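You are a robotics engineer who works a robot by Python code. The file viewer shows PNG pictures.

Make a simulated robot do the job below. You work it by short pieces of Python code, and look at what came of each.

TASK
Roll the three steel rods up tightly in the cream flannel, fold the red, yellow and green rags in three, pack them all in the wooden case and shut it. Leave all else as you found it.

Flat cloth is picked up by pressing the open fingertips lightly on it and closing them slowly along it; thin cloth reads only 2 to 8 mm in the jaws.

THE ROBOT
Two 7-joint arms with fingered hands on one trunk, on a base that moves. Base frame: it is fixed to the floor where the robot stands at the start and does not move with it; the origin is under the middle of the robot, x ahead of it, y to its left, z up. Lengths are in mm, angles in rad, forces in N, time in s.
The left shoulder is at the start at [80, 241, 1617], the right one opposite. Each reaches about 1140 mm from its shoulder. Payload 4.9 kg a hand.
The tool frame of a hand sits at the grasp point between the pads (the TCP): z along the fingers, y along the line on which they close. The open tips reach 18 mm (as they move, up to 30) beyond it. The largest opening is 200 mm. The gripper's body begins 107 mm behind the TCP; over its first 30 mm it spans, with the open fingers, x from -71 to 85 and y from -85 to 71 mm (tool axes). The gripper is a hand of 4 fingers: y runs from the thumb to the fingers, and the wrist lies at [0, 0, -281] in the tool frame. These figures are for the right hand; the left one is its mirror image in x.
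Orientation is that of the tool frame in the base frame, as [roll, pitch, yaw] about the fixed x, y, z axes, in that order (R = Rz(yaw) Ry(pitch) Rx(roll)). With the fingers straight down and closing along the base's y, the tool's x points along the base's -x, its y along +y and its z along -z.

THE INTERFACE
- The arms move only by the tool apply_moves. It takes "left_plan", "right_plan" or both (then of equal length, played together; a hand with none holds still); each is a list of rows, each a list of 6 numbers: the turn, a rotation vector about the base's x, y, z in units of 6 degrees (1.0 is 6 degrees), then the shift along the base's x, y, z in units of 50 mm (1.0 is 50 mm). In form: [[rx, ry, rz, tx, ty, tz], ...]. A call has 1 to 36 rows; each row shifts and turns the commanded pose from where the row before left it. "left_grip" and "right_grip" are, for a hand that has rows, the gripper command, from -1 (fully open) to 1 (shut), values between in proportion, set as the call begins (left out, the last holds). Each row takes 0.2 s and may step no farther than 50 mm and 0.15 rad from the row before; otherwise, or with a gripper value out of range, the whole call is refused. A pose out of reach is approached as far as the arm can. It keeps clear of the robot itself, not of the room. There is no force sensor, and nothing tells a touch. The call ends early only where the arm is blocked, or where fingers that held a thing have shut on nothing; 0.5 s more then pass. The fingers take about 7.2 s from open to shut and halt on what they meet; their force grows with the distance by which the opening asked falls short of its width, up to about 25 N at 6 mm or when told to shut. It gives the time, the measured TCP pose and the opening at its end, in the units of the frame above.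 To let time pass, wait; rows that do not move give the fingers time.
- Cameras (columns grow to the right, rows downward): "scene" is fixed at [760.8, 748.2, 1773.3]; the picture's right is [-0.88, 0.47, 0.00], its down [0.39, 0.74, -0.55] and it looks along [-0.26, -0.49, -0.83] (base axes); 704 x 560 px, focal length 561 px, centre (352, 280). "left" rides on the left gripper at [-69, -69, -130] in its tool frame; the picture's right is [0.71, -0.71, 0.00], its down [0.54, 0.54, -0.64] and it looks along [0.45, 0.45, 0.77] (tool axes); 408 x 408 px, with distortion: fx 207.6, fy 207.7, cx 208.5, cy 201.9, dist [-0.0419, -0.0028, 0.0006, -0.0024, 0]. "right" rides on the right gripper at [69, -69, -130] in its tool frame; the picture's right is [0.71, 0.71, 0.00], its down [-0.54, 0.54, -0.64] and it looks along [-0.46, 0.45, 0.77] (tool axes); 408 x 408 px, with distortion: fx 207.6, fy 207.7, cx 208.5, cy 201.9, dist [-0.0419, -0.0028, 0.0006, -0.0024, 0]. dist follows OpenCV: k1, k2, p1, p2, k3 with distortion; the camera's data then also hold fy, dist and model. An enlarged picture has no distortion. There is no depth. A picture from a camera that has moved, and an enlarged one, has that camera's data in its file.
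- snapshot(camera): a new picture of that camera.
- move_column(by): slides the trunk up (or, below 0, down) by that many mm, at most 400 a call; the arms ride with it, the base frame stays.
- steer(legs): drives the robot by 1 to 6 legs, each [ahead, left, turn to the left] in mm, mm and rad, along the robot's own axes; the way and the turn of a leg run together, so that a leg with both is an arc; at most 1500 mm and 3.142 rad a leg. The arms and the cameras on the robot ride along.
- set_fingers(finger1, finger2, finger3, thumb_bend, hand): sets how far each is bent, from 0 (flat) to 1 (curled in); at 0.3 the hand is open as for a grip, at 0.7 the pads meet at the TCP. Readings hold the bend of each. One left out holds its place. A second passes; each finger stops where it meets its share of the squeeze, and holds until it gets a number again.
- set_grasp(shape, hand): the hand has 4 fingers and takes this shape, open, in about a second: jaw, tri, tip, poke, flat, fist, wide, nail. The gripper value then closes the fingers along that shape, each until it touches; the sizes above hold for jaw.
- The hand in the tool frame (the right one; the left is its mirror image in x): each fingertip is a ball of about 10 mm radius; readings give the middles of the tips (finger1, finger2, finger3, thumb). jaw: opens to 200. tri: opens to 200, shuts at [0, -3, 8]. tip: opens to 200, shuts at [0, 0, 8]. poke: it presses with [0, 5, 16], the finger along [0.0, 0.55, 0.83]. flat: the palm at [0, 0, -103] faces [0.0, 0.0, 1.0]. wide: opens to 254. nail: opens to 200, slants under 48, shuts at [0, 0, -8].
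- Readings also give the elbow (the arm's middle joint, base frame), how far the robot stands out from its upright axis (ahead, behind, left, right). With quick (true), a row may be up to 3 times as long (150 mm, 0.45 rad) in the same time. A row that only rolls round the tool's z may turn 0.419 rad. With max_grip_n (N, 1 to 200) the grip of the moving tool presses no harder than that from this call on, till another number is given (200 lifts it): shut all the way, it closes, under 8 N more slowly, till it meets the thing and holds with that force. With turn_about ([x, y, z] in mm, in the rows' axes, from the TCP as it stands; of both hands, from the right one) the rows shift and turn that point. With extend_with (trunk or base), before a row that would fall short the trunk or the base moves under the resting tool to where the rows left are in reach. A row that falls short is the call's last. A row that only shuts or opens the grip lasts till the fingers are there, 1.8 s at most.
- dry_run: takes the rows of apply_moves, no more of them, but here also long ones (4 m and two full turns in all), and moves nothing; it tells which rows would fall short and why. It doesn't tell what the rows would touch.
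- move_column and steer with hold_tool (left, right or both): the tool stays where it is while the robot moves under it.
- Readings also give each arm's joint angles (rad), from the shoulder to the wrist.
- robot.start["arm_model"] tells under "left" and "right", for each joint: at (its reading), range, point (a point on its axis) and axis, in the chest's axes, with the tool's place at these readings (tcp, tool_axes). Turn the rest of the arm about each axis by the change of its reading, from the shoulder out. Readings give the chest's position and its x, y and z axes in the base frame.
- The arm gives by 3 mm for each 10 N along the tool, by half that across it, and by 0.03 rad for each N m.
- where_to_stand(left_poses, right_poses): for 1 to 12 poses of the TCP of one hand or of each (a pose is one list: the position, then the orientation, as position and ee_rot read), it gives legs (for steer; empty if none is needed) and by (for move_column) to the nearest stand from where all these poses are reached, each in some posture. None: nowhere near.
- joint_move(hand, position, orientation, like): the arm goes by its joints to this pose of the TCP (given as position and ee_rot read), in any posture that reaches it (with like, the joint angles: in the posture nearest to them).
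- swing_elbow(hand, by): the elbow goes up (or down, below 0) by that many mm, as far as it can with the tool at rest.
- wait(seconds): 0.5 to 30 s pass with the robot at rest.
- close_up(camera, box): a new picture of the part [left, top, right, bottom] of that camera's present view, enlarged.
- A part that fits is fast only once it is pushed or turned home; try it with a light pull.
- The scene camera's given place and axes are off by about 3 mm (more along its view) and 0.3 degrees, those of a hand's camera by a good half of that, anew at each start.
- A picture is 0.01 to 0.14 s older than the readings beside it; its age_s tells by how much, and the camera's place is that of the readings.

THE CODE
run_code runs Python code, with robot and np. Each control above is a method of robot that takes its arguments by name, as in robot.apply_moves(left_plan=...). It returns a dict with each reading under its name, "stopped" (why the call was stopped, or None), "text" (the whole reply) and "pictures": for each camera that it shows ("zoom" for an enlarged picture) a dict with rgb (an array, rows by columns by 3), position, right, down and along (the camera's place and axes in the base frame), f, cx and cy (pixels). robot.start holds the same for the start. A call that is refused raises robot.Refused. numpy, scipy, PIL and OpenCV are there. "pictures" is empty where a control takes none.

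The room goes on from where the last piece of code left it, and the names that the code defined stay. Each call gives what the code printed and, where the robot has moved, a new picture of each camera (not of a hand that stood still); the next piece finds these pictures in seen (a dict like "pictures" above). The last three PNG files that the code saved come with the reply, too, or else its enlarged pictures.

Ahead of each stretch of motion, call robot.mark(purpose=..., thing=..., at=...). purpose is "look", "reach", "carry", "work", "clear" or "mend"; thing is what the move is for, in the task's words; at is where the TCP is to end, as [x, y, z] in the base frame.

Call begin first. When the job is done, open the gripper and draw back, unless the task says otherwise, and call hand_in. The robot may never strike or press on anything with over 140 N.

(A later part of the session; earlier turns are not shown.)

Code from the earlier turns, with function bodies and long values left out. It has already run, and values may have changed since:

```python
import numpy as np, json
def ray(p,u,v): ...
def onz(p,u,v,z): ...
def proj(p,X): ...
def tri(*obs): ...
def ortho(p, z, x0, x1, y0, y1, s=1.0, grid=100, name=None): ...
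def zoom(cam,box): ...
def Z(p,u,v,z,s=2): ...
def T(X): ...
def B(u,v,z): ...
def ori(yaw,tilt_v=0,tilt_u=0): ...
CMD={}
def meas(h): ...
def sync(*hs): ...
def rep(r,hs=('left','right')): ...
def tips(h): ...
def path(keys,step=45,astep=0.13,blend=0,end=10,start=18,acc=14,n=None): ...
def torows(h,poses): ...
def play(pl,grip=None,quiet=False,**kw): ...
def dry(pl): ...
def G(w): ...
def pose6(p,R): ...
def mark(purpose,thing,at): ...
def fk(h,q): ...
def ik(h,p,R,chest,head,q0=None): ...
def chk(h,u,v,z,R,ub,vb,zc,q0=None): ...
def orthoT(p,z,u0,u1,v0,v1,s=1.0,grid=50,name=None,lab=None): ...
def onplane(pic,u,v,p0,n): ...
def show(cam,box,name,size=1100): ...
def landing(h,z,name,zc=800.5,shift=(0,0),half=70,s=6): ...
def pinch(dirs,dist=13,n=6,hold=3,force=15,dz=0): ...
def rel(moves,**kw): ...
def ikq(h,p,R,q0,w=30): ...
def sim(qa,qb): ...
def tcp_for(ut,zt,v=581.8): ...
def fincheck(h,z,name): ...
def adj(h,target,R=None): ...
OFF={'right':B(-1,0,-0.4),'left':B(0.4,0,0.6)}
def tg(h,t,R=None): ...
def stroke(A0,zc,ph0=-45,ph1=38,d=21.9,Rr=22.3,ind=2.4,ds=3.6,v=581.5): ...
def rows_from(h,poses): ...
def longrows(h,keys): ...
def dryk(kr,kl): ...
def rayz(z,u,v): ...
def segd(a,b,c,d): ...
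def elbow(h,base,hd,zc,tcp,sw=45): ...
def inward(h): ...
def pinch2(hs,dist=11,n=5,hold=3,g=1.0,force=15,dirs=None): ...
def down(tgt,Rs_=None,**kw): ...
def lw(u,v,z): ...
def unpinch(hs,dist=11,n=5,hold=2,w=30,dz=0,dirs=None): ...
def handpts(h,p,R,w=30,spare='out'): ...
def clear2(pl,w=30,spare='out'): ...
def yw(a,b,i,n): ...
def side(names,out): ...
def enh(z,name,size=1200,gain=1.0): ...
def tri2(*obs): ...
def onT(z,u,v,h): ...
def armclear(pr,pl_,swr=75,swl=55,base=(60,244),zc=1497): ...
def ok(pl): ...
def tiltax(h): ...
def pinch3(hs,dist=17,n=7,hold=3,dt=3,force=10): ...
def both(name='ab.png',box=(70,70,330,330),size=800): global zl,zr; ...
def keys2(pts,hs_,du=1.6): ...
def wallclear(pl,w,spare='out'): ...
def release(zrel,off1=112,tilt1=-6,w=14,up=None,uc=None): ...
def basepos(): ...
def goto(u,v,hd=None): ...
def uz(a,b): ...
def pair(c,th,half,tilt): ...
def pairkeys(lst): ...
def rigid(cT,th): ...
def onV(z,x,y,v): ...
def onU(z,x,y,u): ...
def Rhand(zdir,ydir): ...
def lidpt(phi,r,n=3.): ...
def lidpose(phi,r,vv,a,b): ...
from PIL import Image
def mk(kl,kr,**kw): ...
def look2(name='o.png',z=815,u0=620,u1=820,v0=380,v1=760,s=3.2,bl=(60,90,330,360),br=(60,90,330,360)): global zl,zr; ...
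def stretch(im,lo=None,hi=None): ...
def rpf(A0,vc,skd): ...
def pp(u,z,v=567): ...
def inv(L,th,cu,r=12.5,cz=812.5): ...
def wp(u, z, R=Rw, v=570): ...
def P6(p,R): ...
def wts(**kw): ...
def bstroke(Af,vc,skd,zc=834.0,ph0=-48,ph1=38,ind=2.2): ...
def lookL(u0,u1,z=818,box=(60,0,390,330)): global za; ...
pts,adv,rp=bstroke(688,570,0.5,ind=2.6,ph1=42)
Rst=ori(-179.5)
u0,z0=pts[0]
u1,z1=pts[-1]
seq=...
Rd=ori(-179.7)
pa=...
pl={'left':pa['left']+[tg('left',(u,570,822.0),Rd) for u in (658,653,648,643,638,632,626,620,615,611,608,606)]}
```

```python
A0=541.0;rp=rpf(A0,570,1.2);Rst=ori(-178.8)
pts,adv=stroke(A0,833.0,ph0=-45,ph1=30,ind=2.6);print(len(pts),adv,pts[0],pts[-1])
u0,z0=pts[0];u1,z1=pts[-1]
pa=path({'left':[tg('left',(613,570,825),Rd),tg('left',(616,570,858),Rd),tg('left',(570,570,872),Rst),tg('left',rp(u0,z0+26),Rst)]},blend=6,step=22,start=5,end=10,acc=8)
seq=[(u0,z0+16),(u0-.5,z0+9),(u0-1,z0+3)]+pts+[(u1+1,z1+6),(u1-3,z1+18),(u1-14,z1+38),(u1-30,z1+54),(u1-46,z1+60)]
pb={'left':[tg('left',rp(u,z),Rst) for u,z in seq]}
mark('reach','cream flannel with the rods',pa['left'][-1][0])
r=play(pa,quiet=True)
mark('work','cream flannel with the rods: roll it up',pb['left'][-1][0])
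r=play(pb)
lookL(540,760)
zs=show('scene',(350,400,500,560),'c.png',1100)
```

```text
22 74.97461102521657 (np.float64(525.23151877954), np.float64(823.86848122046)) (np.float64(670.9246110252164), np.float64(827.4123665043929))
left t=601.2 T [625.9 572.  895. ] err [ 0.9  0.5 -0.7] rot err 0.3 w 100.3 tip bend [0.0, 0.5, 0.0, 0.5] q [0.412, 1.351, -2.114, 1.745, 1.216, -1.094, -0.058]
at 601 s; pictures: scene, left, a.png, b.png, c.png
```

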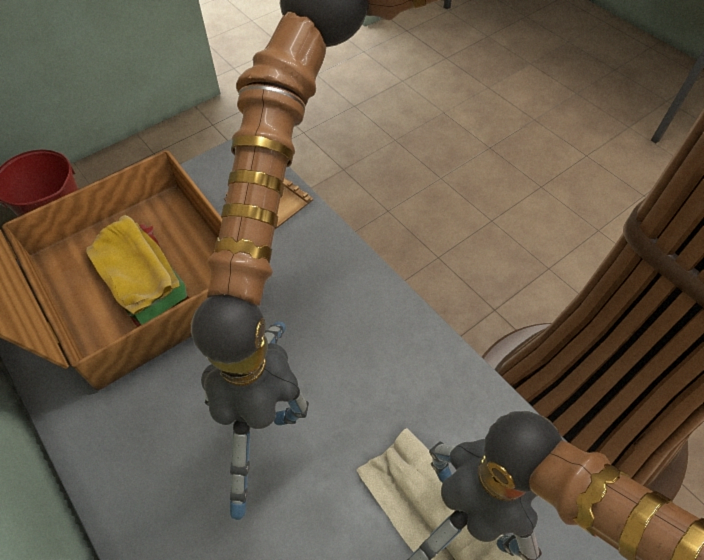

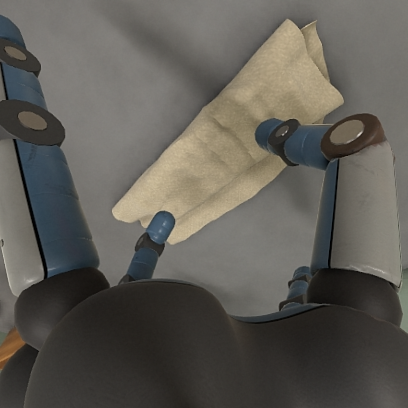

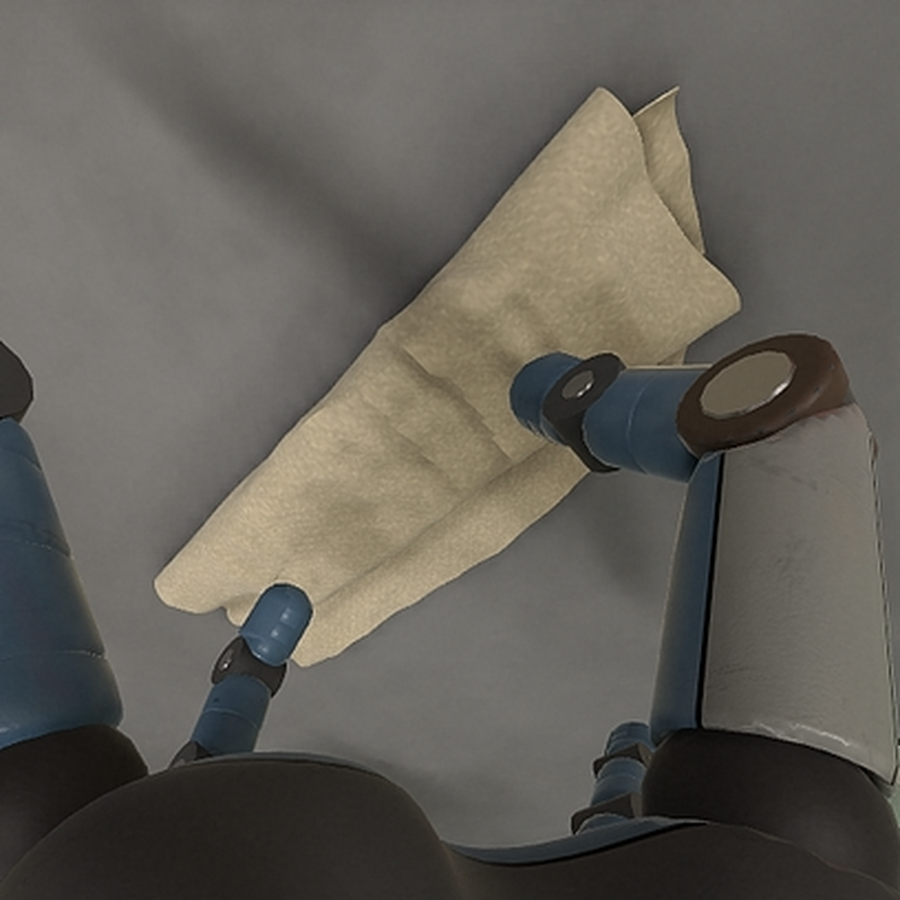

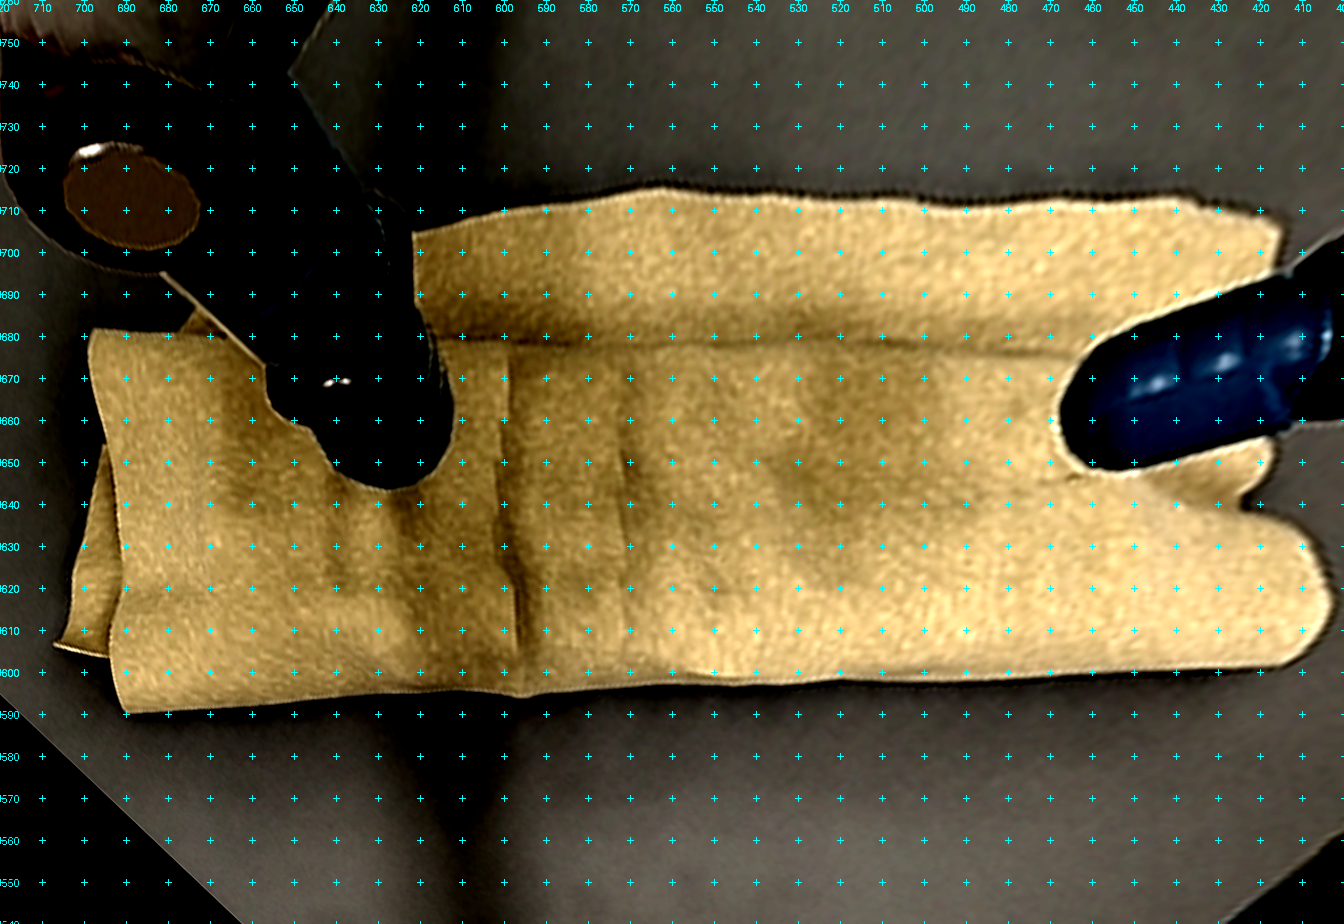

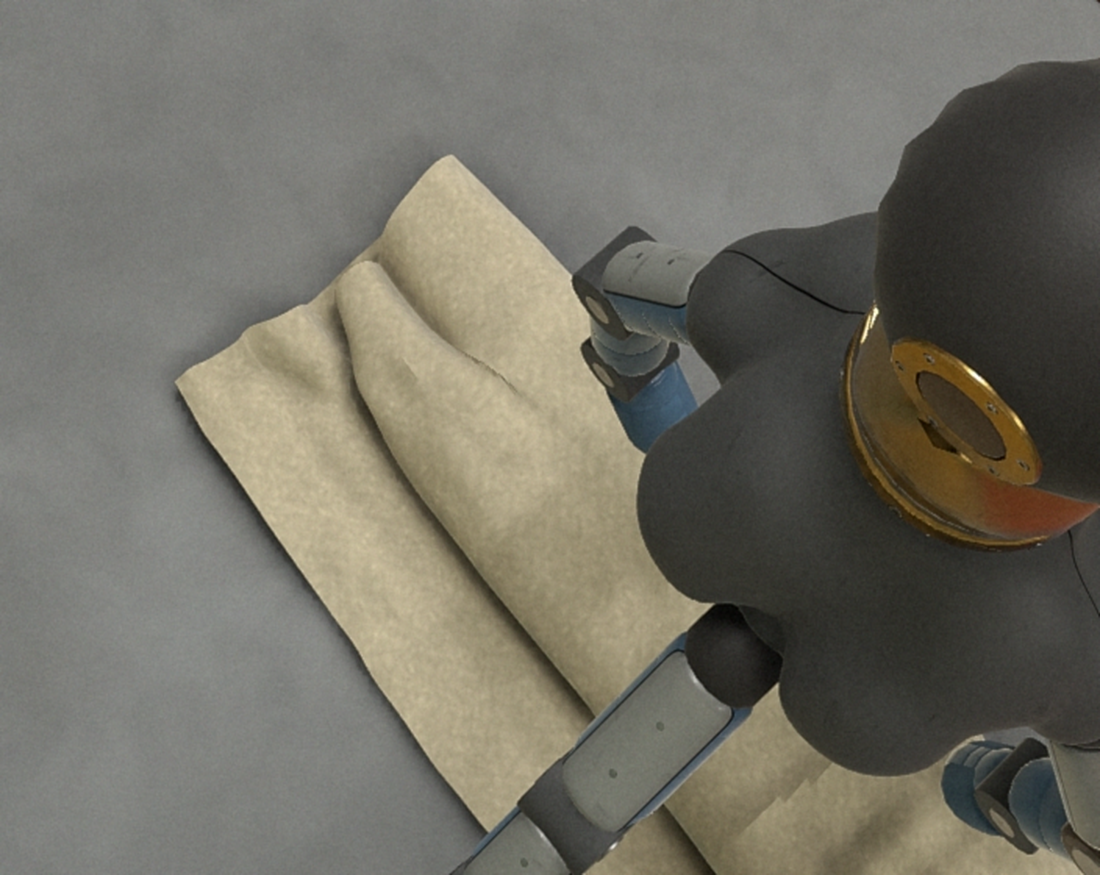

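```python
A0=611.0;rp=rpf(A0,572,1.0);Rst=ori(-179.0)
pts,adv=stroke(A0,833.6,ph0=-45,ph1=28,ind=2.8);print(len(pts),adv,pts[0],pts[-1])
u0,z0=pts[0];u1,z1=pts[-1]
seq=[(614,880),(601,866),(u0+1,z0+27),(u0,z0+16),(u0-.5,z0+9),(u0-1,z0+3)]+pts+[(u1+1,z1+6),(u1-3,z1+18),(u1-14,z1+38),(u1-30,z1+54),(u1-46,z1+60)]
pb={'left':[tg('left',rp(u,z),Rst) for u,z in seq]}
mark('work','cream flannel with the rods: roll it up',pb['left'][-1][0])
r=play(pb)
lookL(620,800)
zq=show('right',(215,195,305,285),'c.png',900)
```

```text
22 74.19619417882711 (np.float64(595.23151877954), np.float64(824.2684812204601)) (np.float64(739.4654100289524), np.float64(828.1897313207542))
left t=608.3 T [693.7 573.5 895.7] err [ 0.1  0.3 -0.8] rot err 0.2 w 99.6 tip bend [0.0, 0.5, 0.0, 0.5] q [0.368, 1.36, -2.079, 1.562, 1.328, -1.073, -0.237]
at 608 s; pictures: scene, left, a.png, b.png, c.png
```

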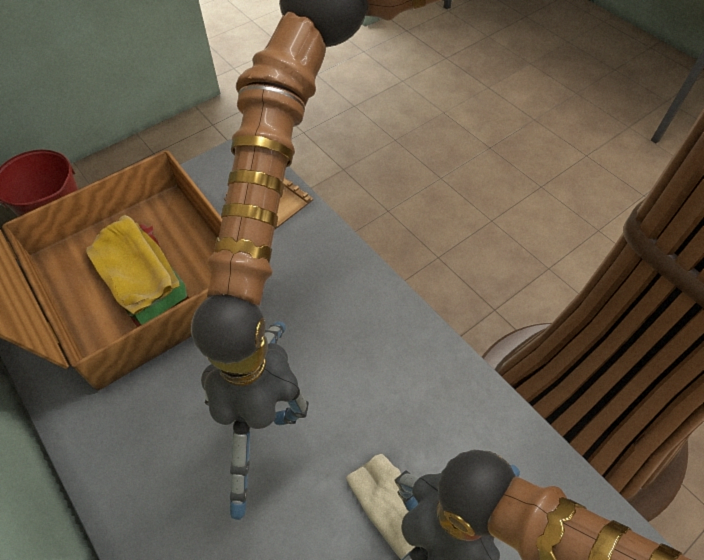

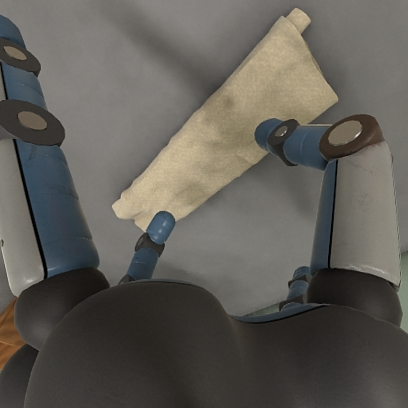

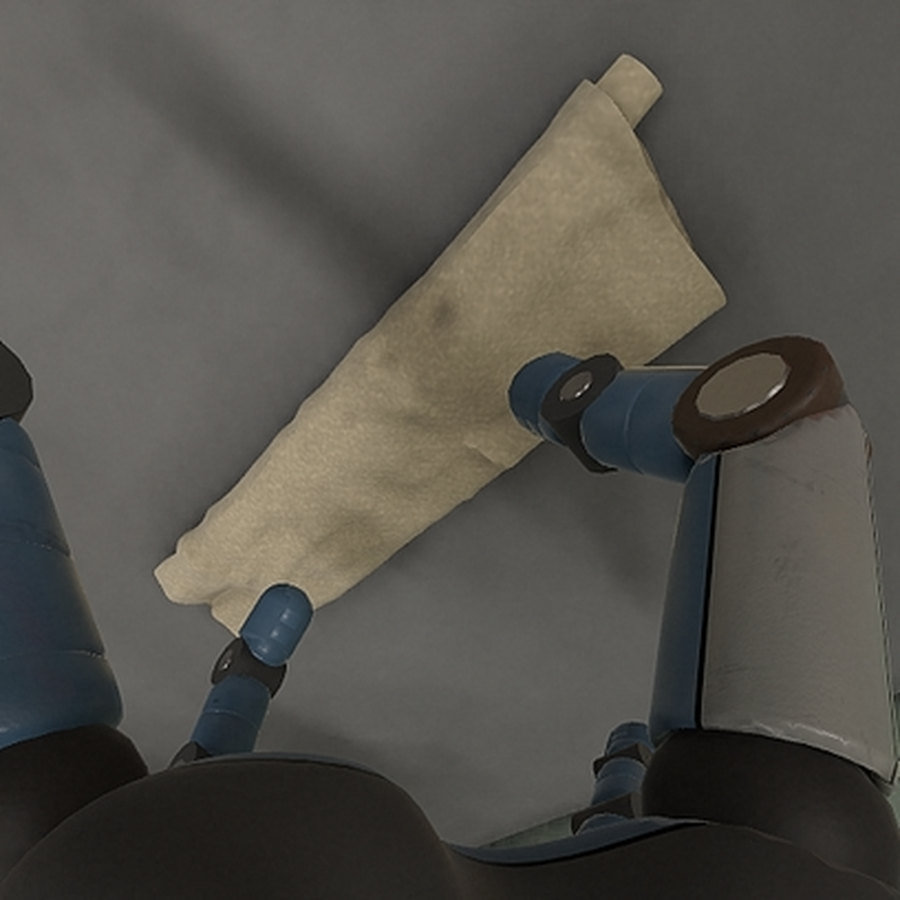

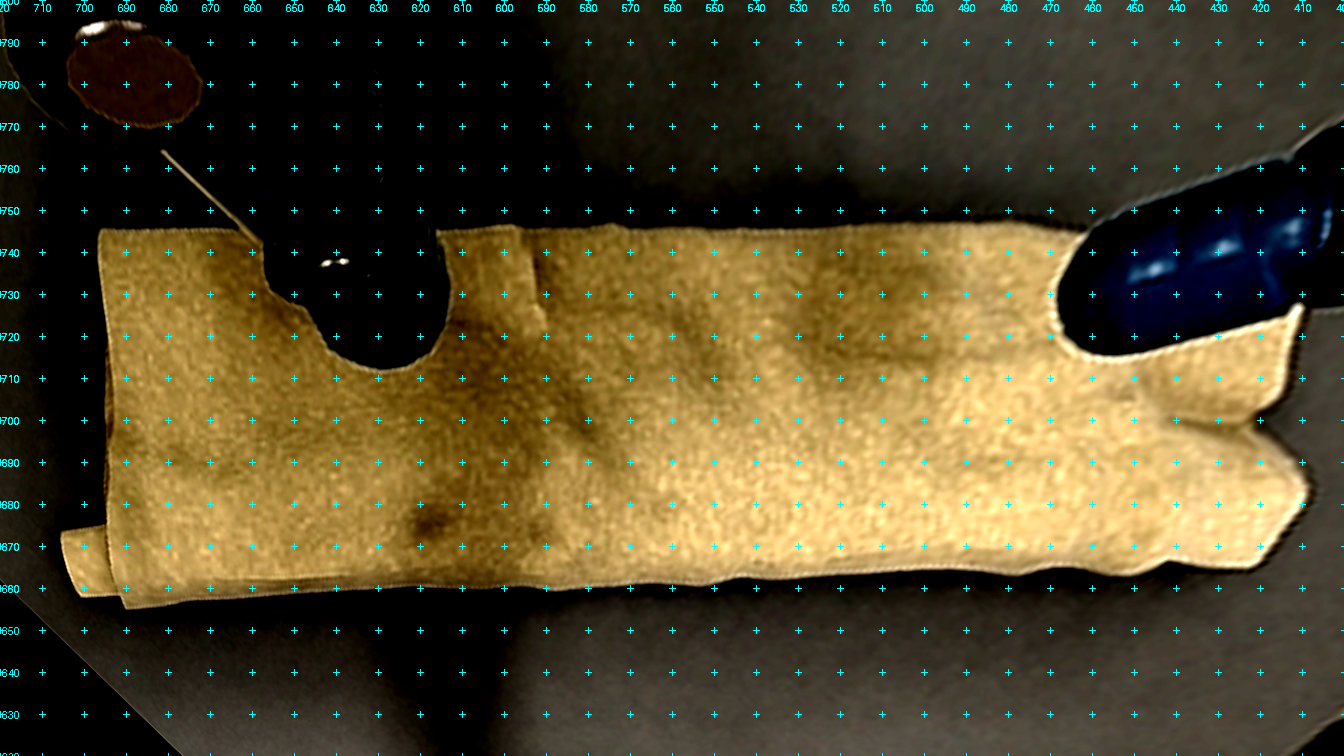

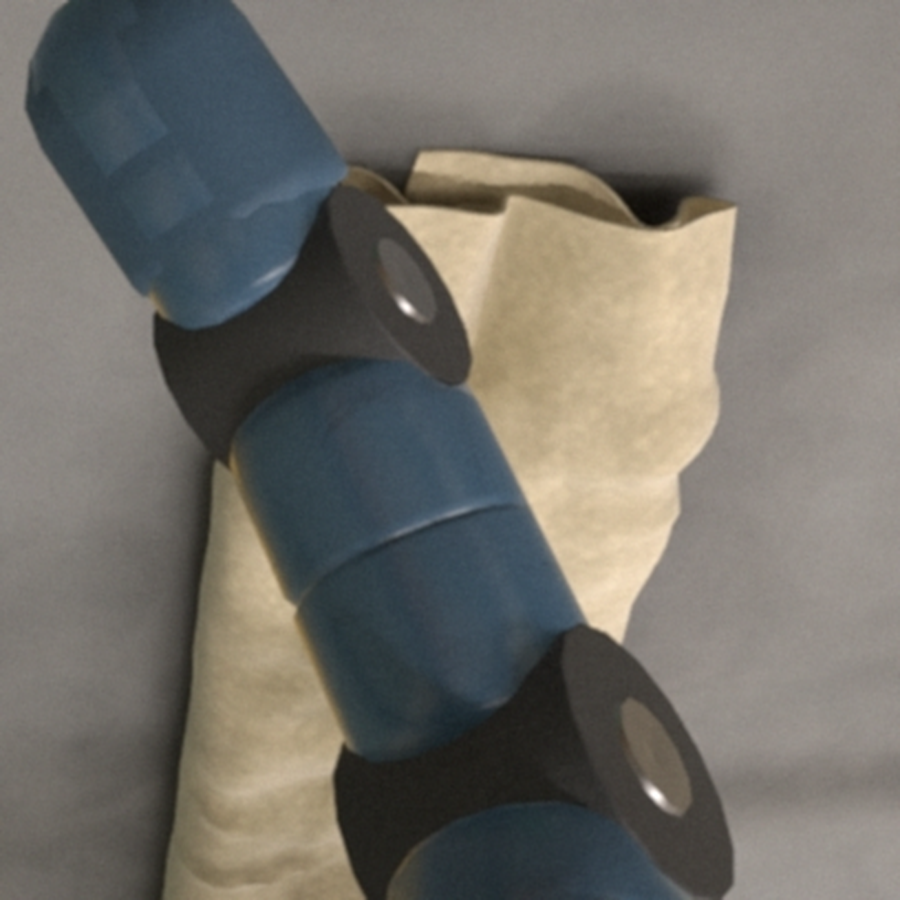

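```python
import linecache, time
s=robot.snapshot(camera='scene')['pictures']['scene']; Image.fromarray(s['rgb']).resize((1408,1120),Image.LANCZOS).save('s.png')
lookL(620,820)
```

```text
at 608 s; pictures: s.png, a.png, b.png
```

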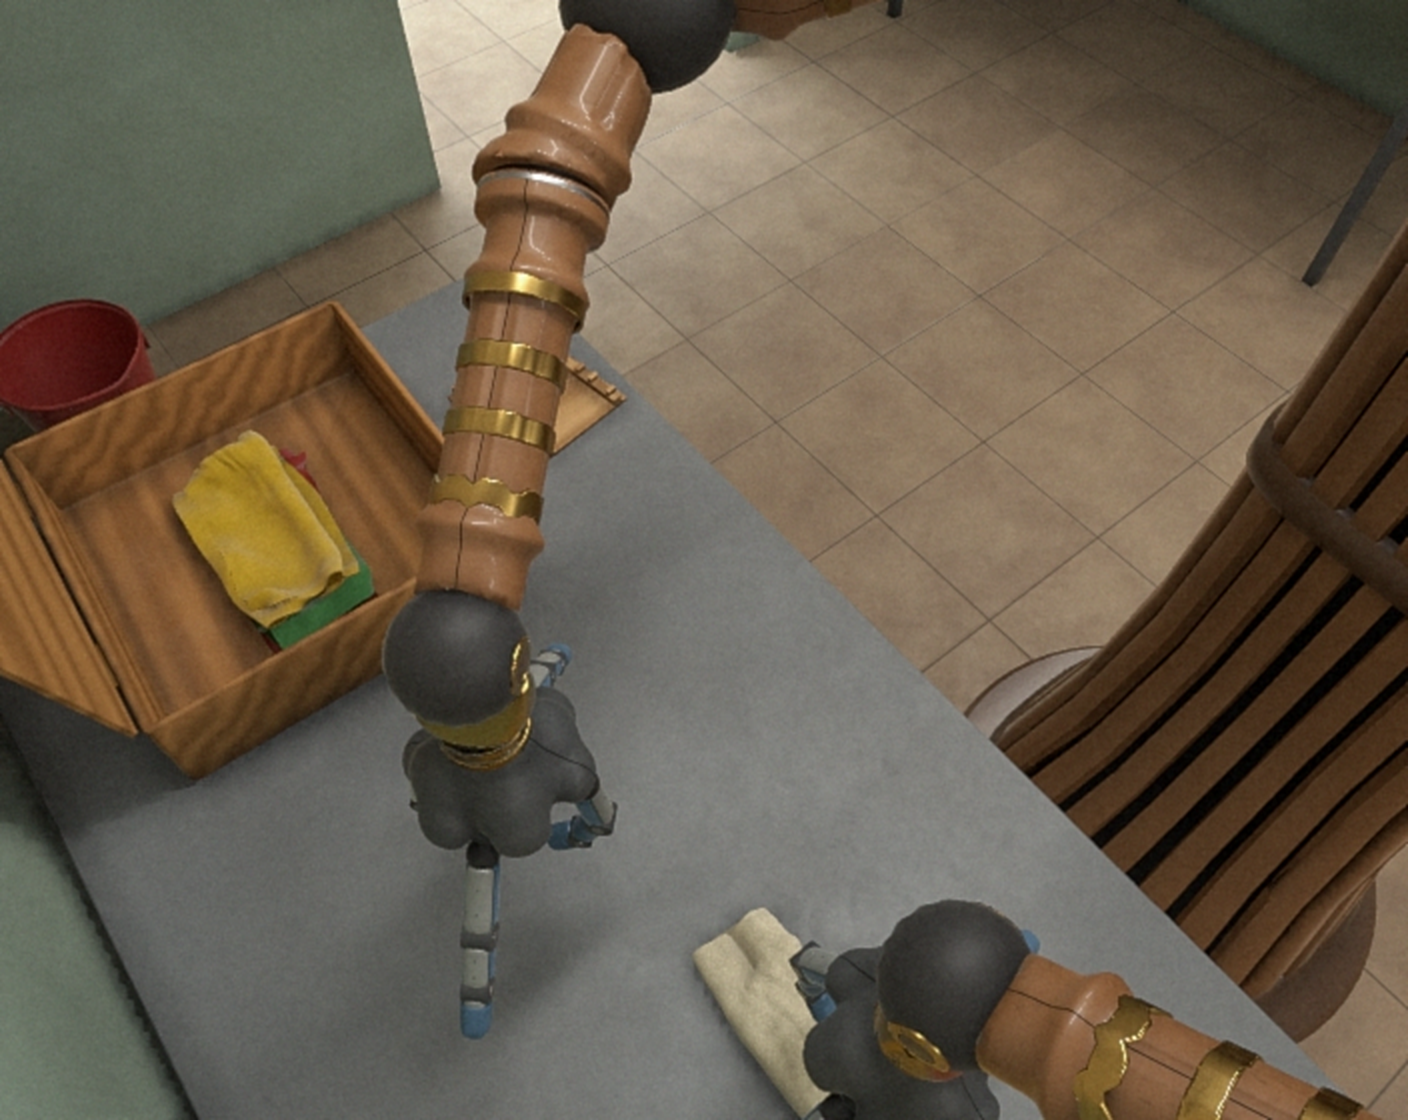

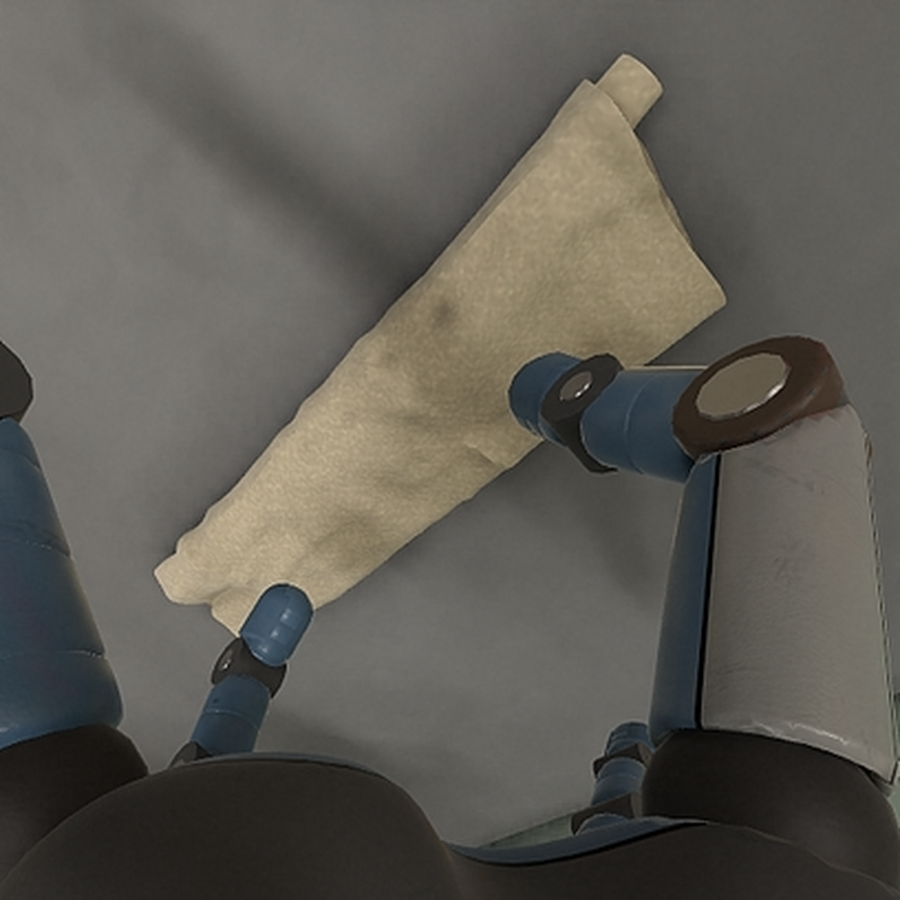

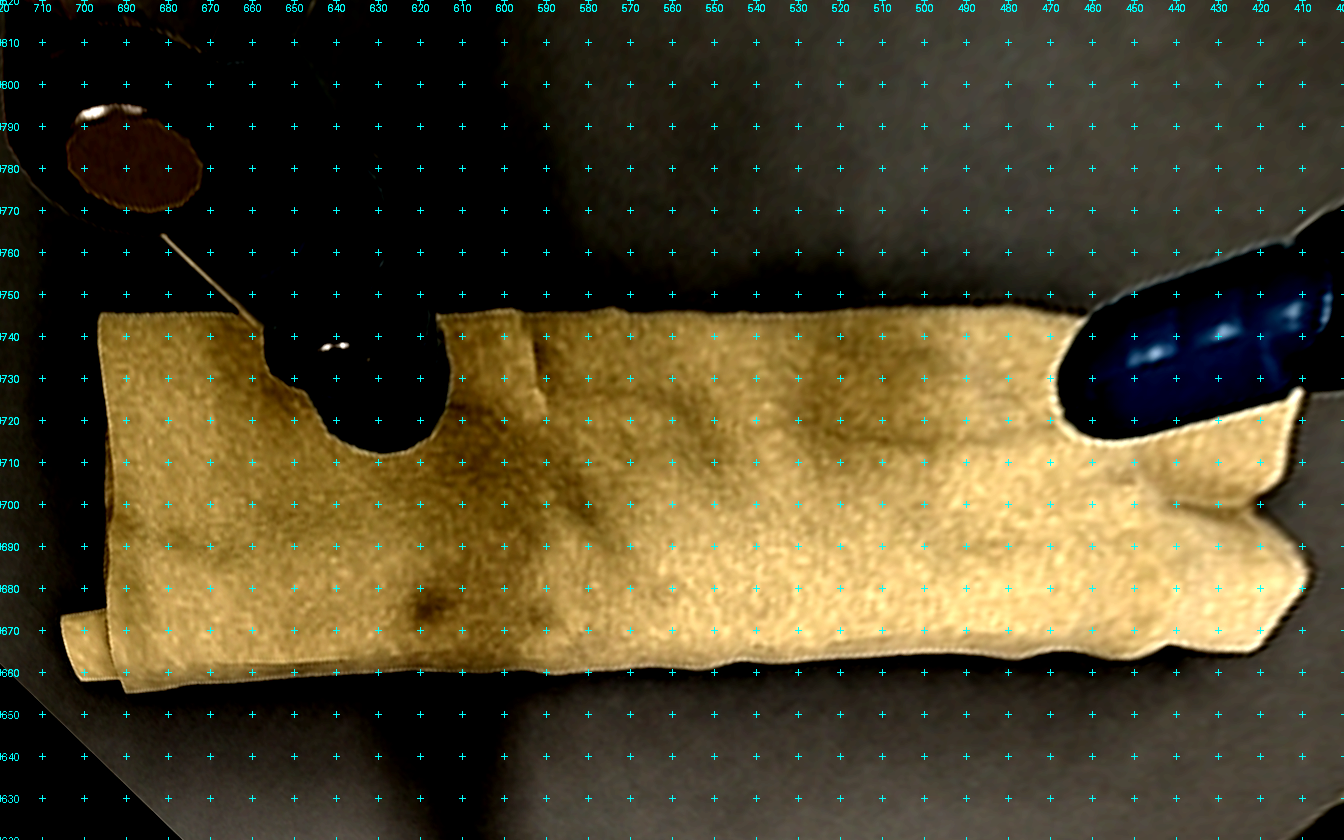

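```python
A0=675.5; rp=rpf(A0,572,1.0); Rst=ori(-179)
pts,adv=stroke(A0,833.6,ph0=-45,ph1=40,ind=2.8)
(u0,z0),(u1,z1)=pts[0],pts[-1]
seq=[(A0+3,880),(A0-10,866),(u0+1,z0+27),(u0,z0+16),(u0-.5,z0+9),(u0-1,z0+3)]+pts+[(u1+1,z1+6),(u1-3,z1+18),(u1-14,z1+38),(u1-34,z1+58),(u1-58,z1+68),(u1-72,z1+70)]
pl={'left':[tg('left',rp(u,z),Rst) for u,z in seq]}
print(adv,len(seq),np.round(pts[0],1),np.round(pts[-1],1),OFF, T(CMD['left'][0]))
print(ok(pl),min(clear2(pl,100)))
```

```text
78.86669525716394 35 [659.7 824.3] [812.5 825.6] {'right': array([-0.1,  0.8,  0.1]), 'left': array([-0.2,  0.2, -0.1])} [693.6 573.2 896.5]
True 131
at 608 s; pictures: scene
```

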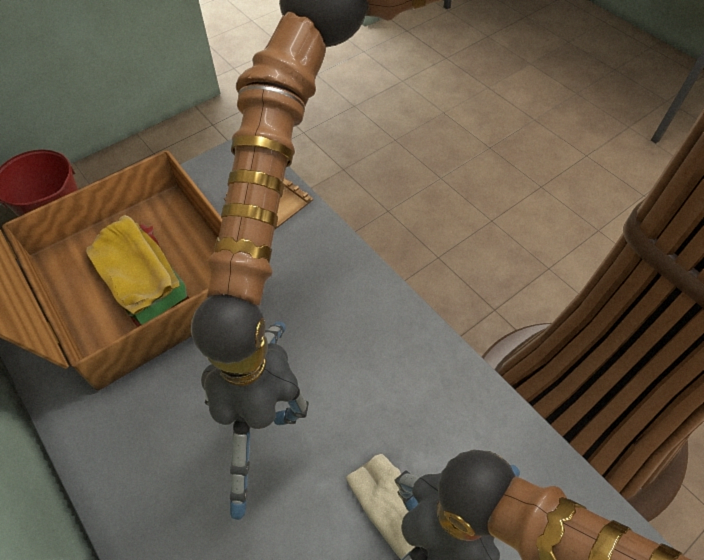

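```python
mark('work','cream flannel with the three steel rods',pl['left'][-1][0])
r=play(pl)
lookL(690,890)
```

```text
left t=615.8 T [740.9 573.4 903.3] err [ 0.2  0.5 -0.6] rot err 0.2 w 98.2 tip bend [0.0, 0.5, 0.0, 0.5] q [0.333, 1.358, -2.039, 1.424, 1.4, -1.084, -0.361]
at 616 s; pictures: scene, left, a.png, b.png
```

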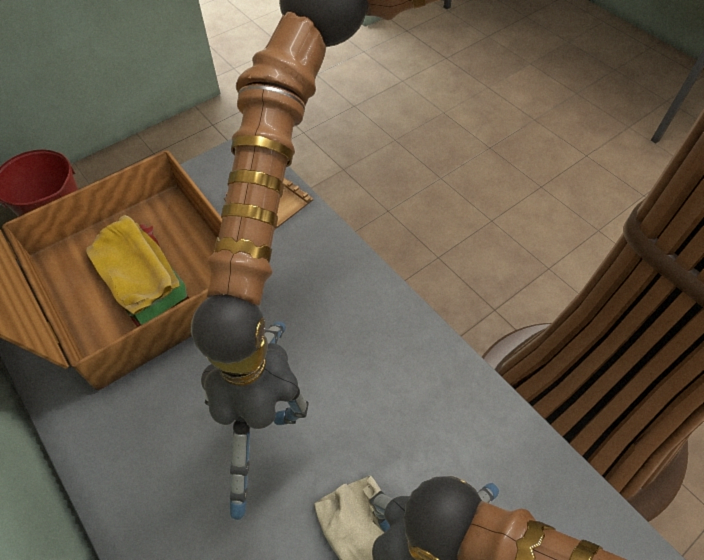

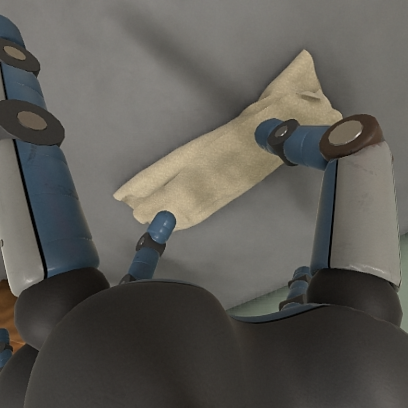

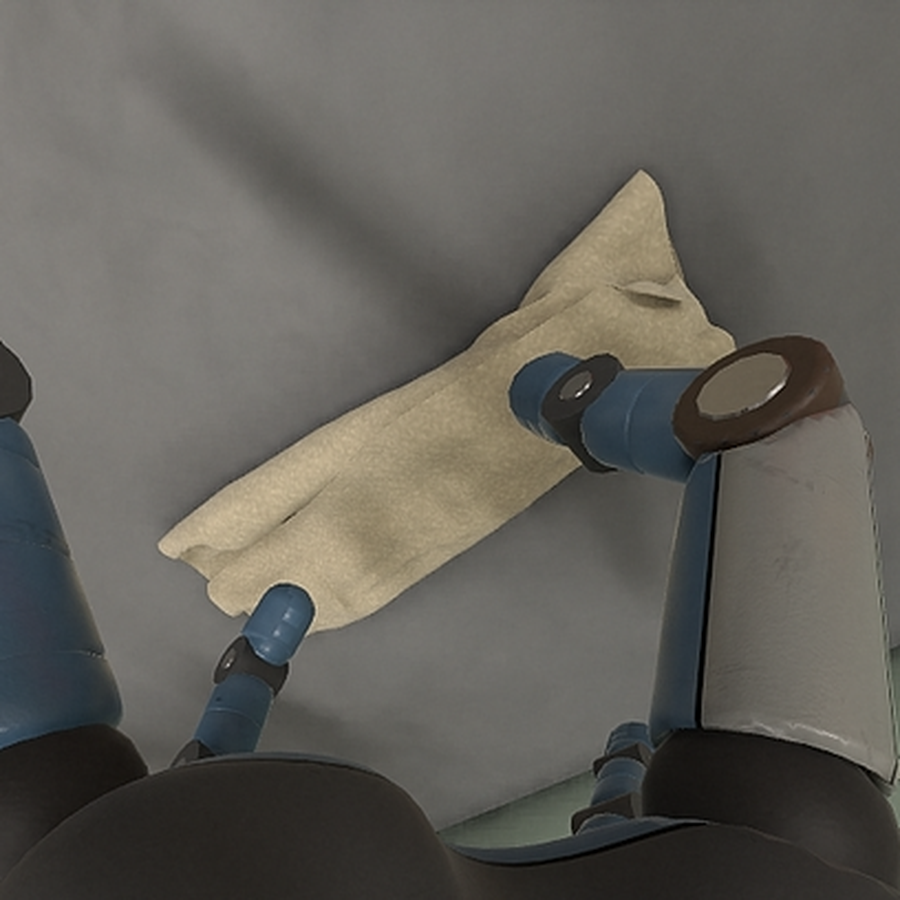

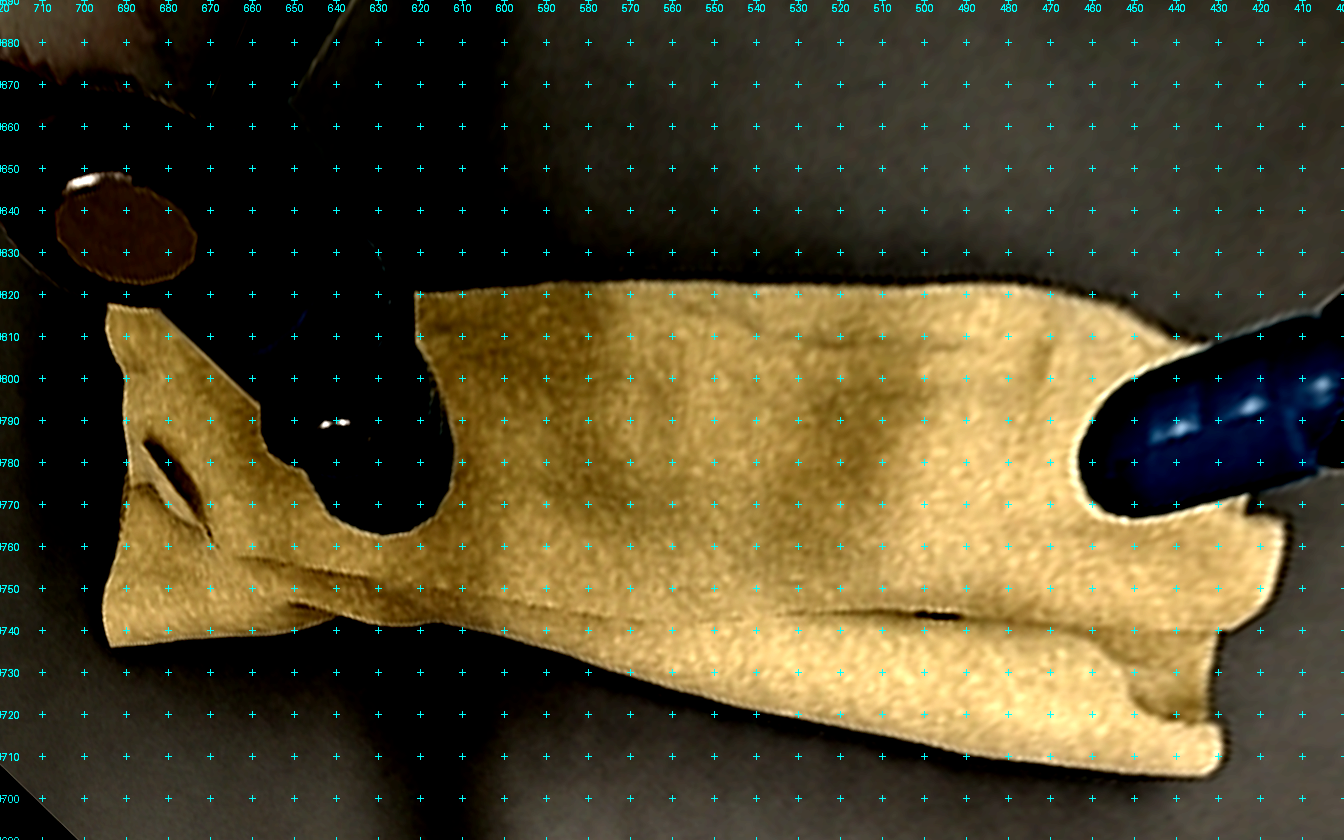

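```python
zs=show('scene',(300,450,410,560),'s.png',900)
zr=show('right',(100,40,300,240),'r.png',900)
zl=show('left',(100,130,230,260),'l.png',900)
```

```text
at 616 s; pictures: s.png, r.png, l.png
```

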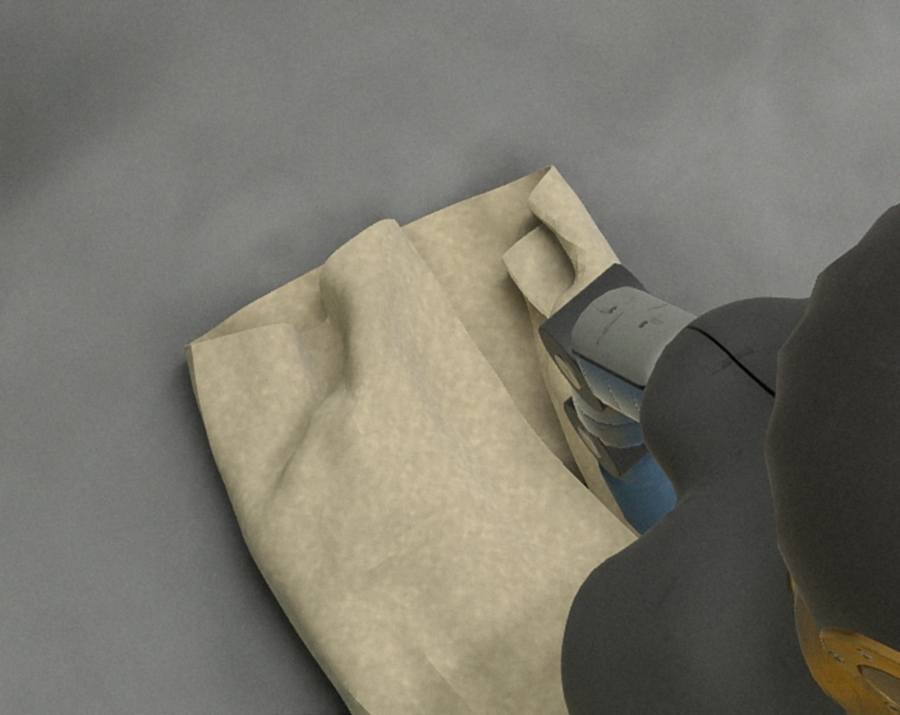

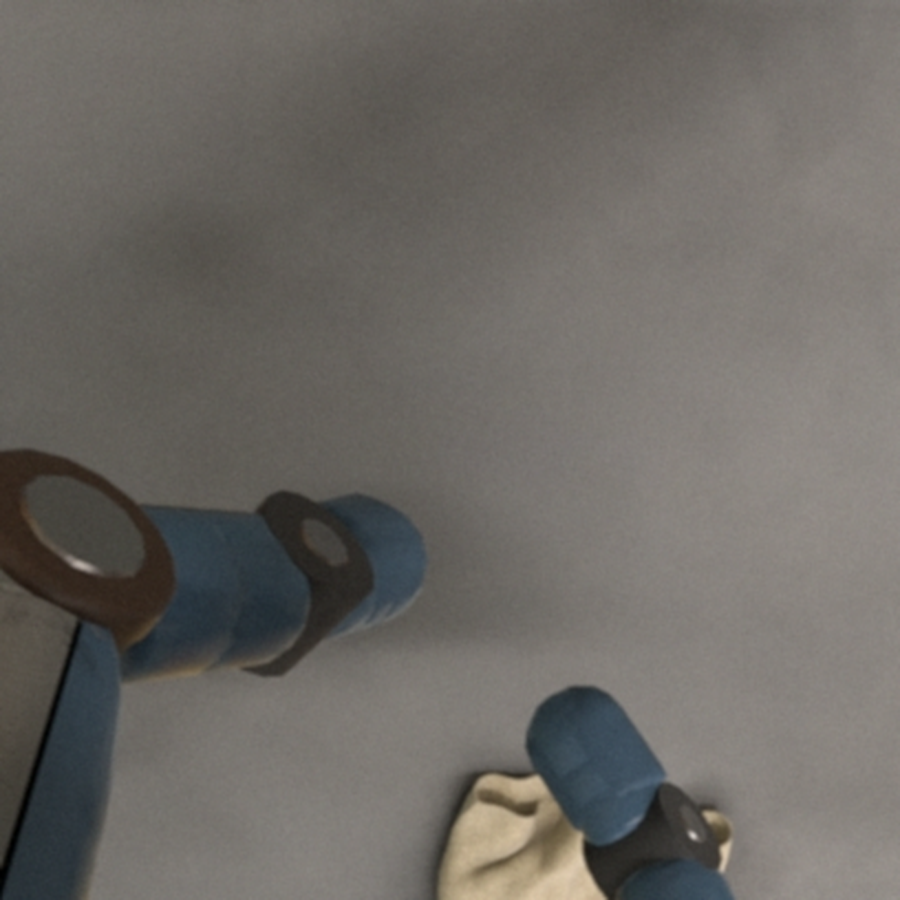

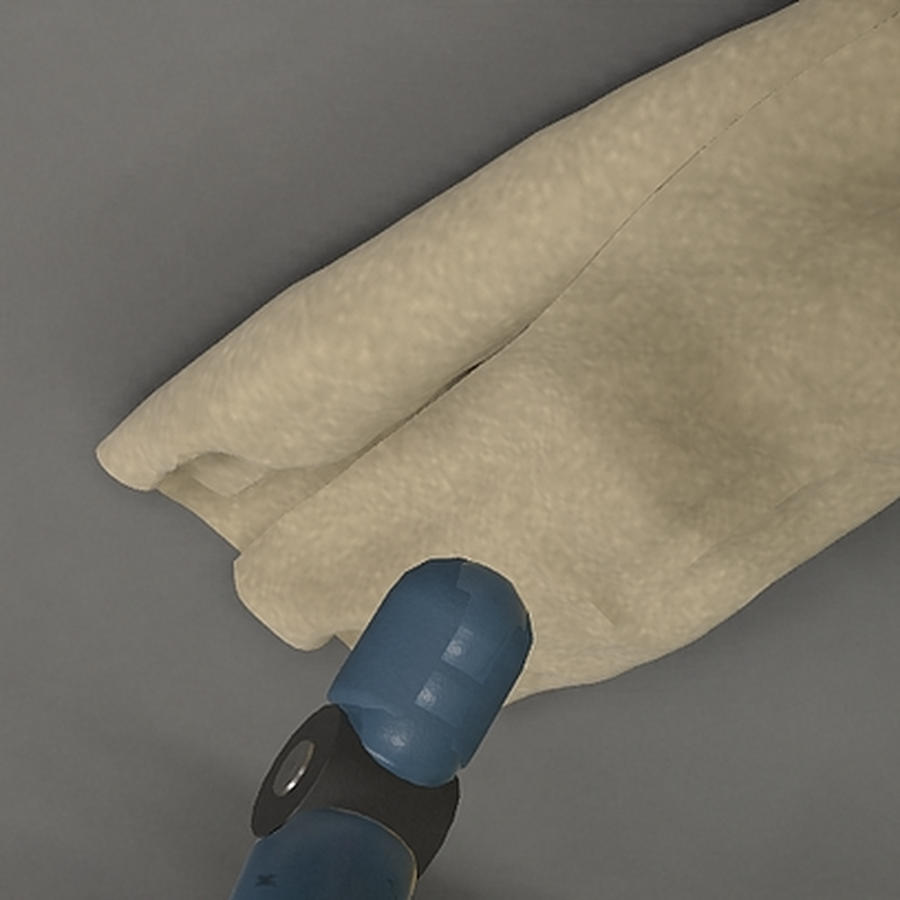

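```python
zr=show('right',(180,190,300,310),'r.png',900)
zl=show('left',(200,40,350,190),'l.png',900)
zs=show('scene',(345,470,395,535),'s.png',900)
```

```text
at 616 s; pictures: r.png, l.png, s.png
```

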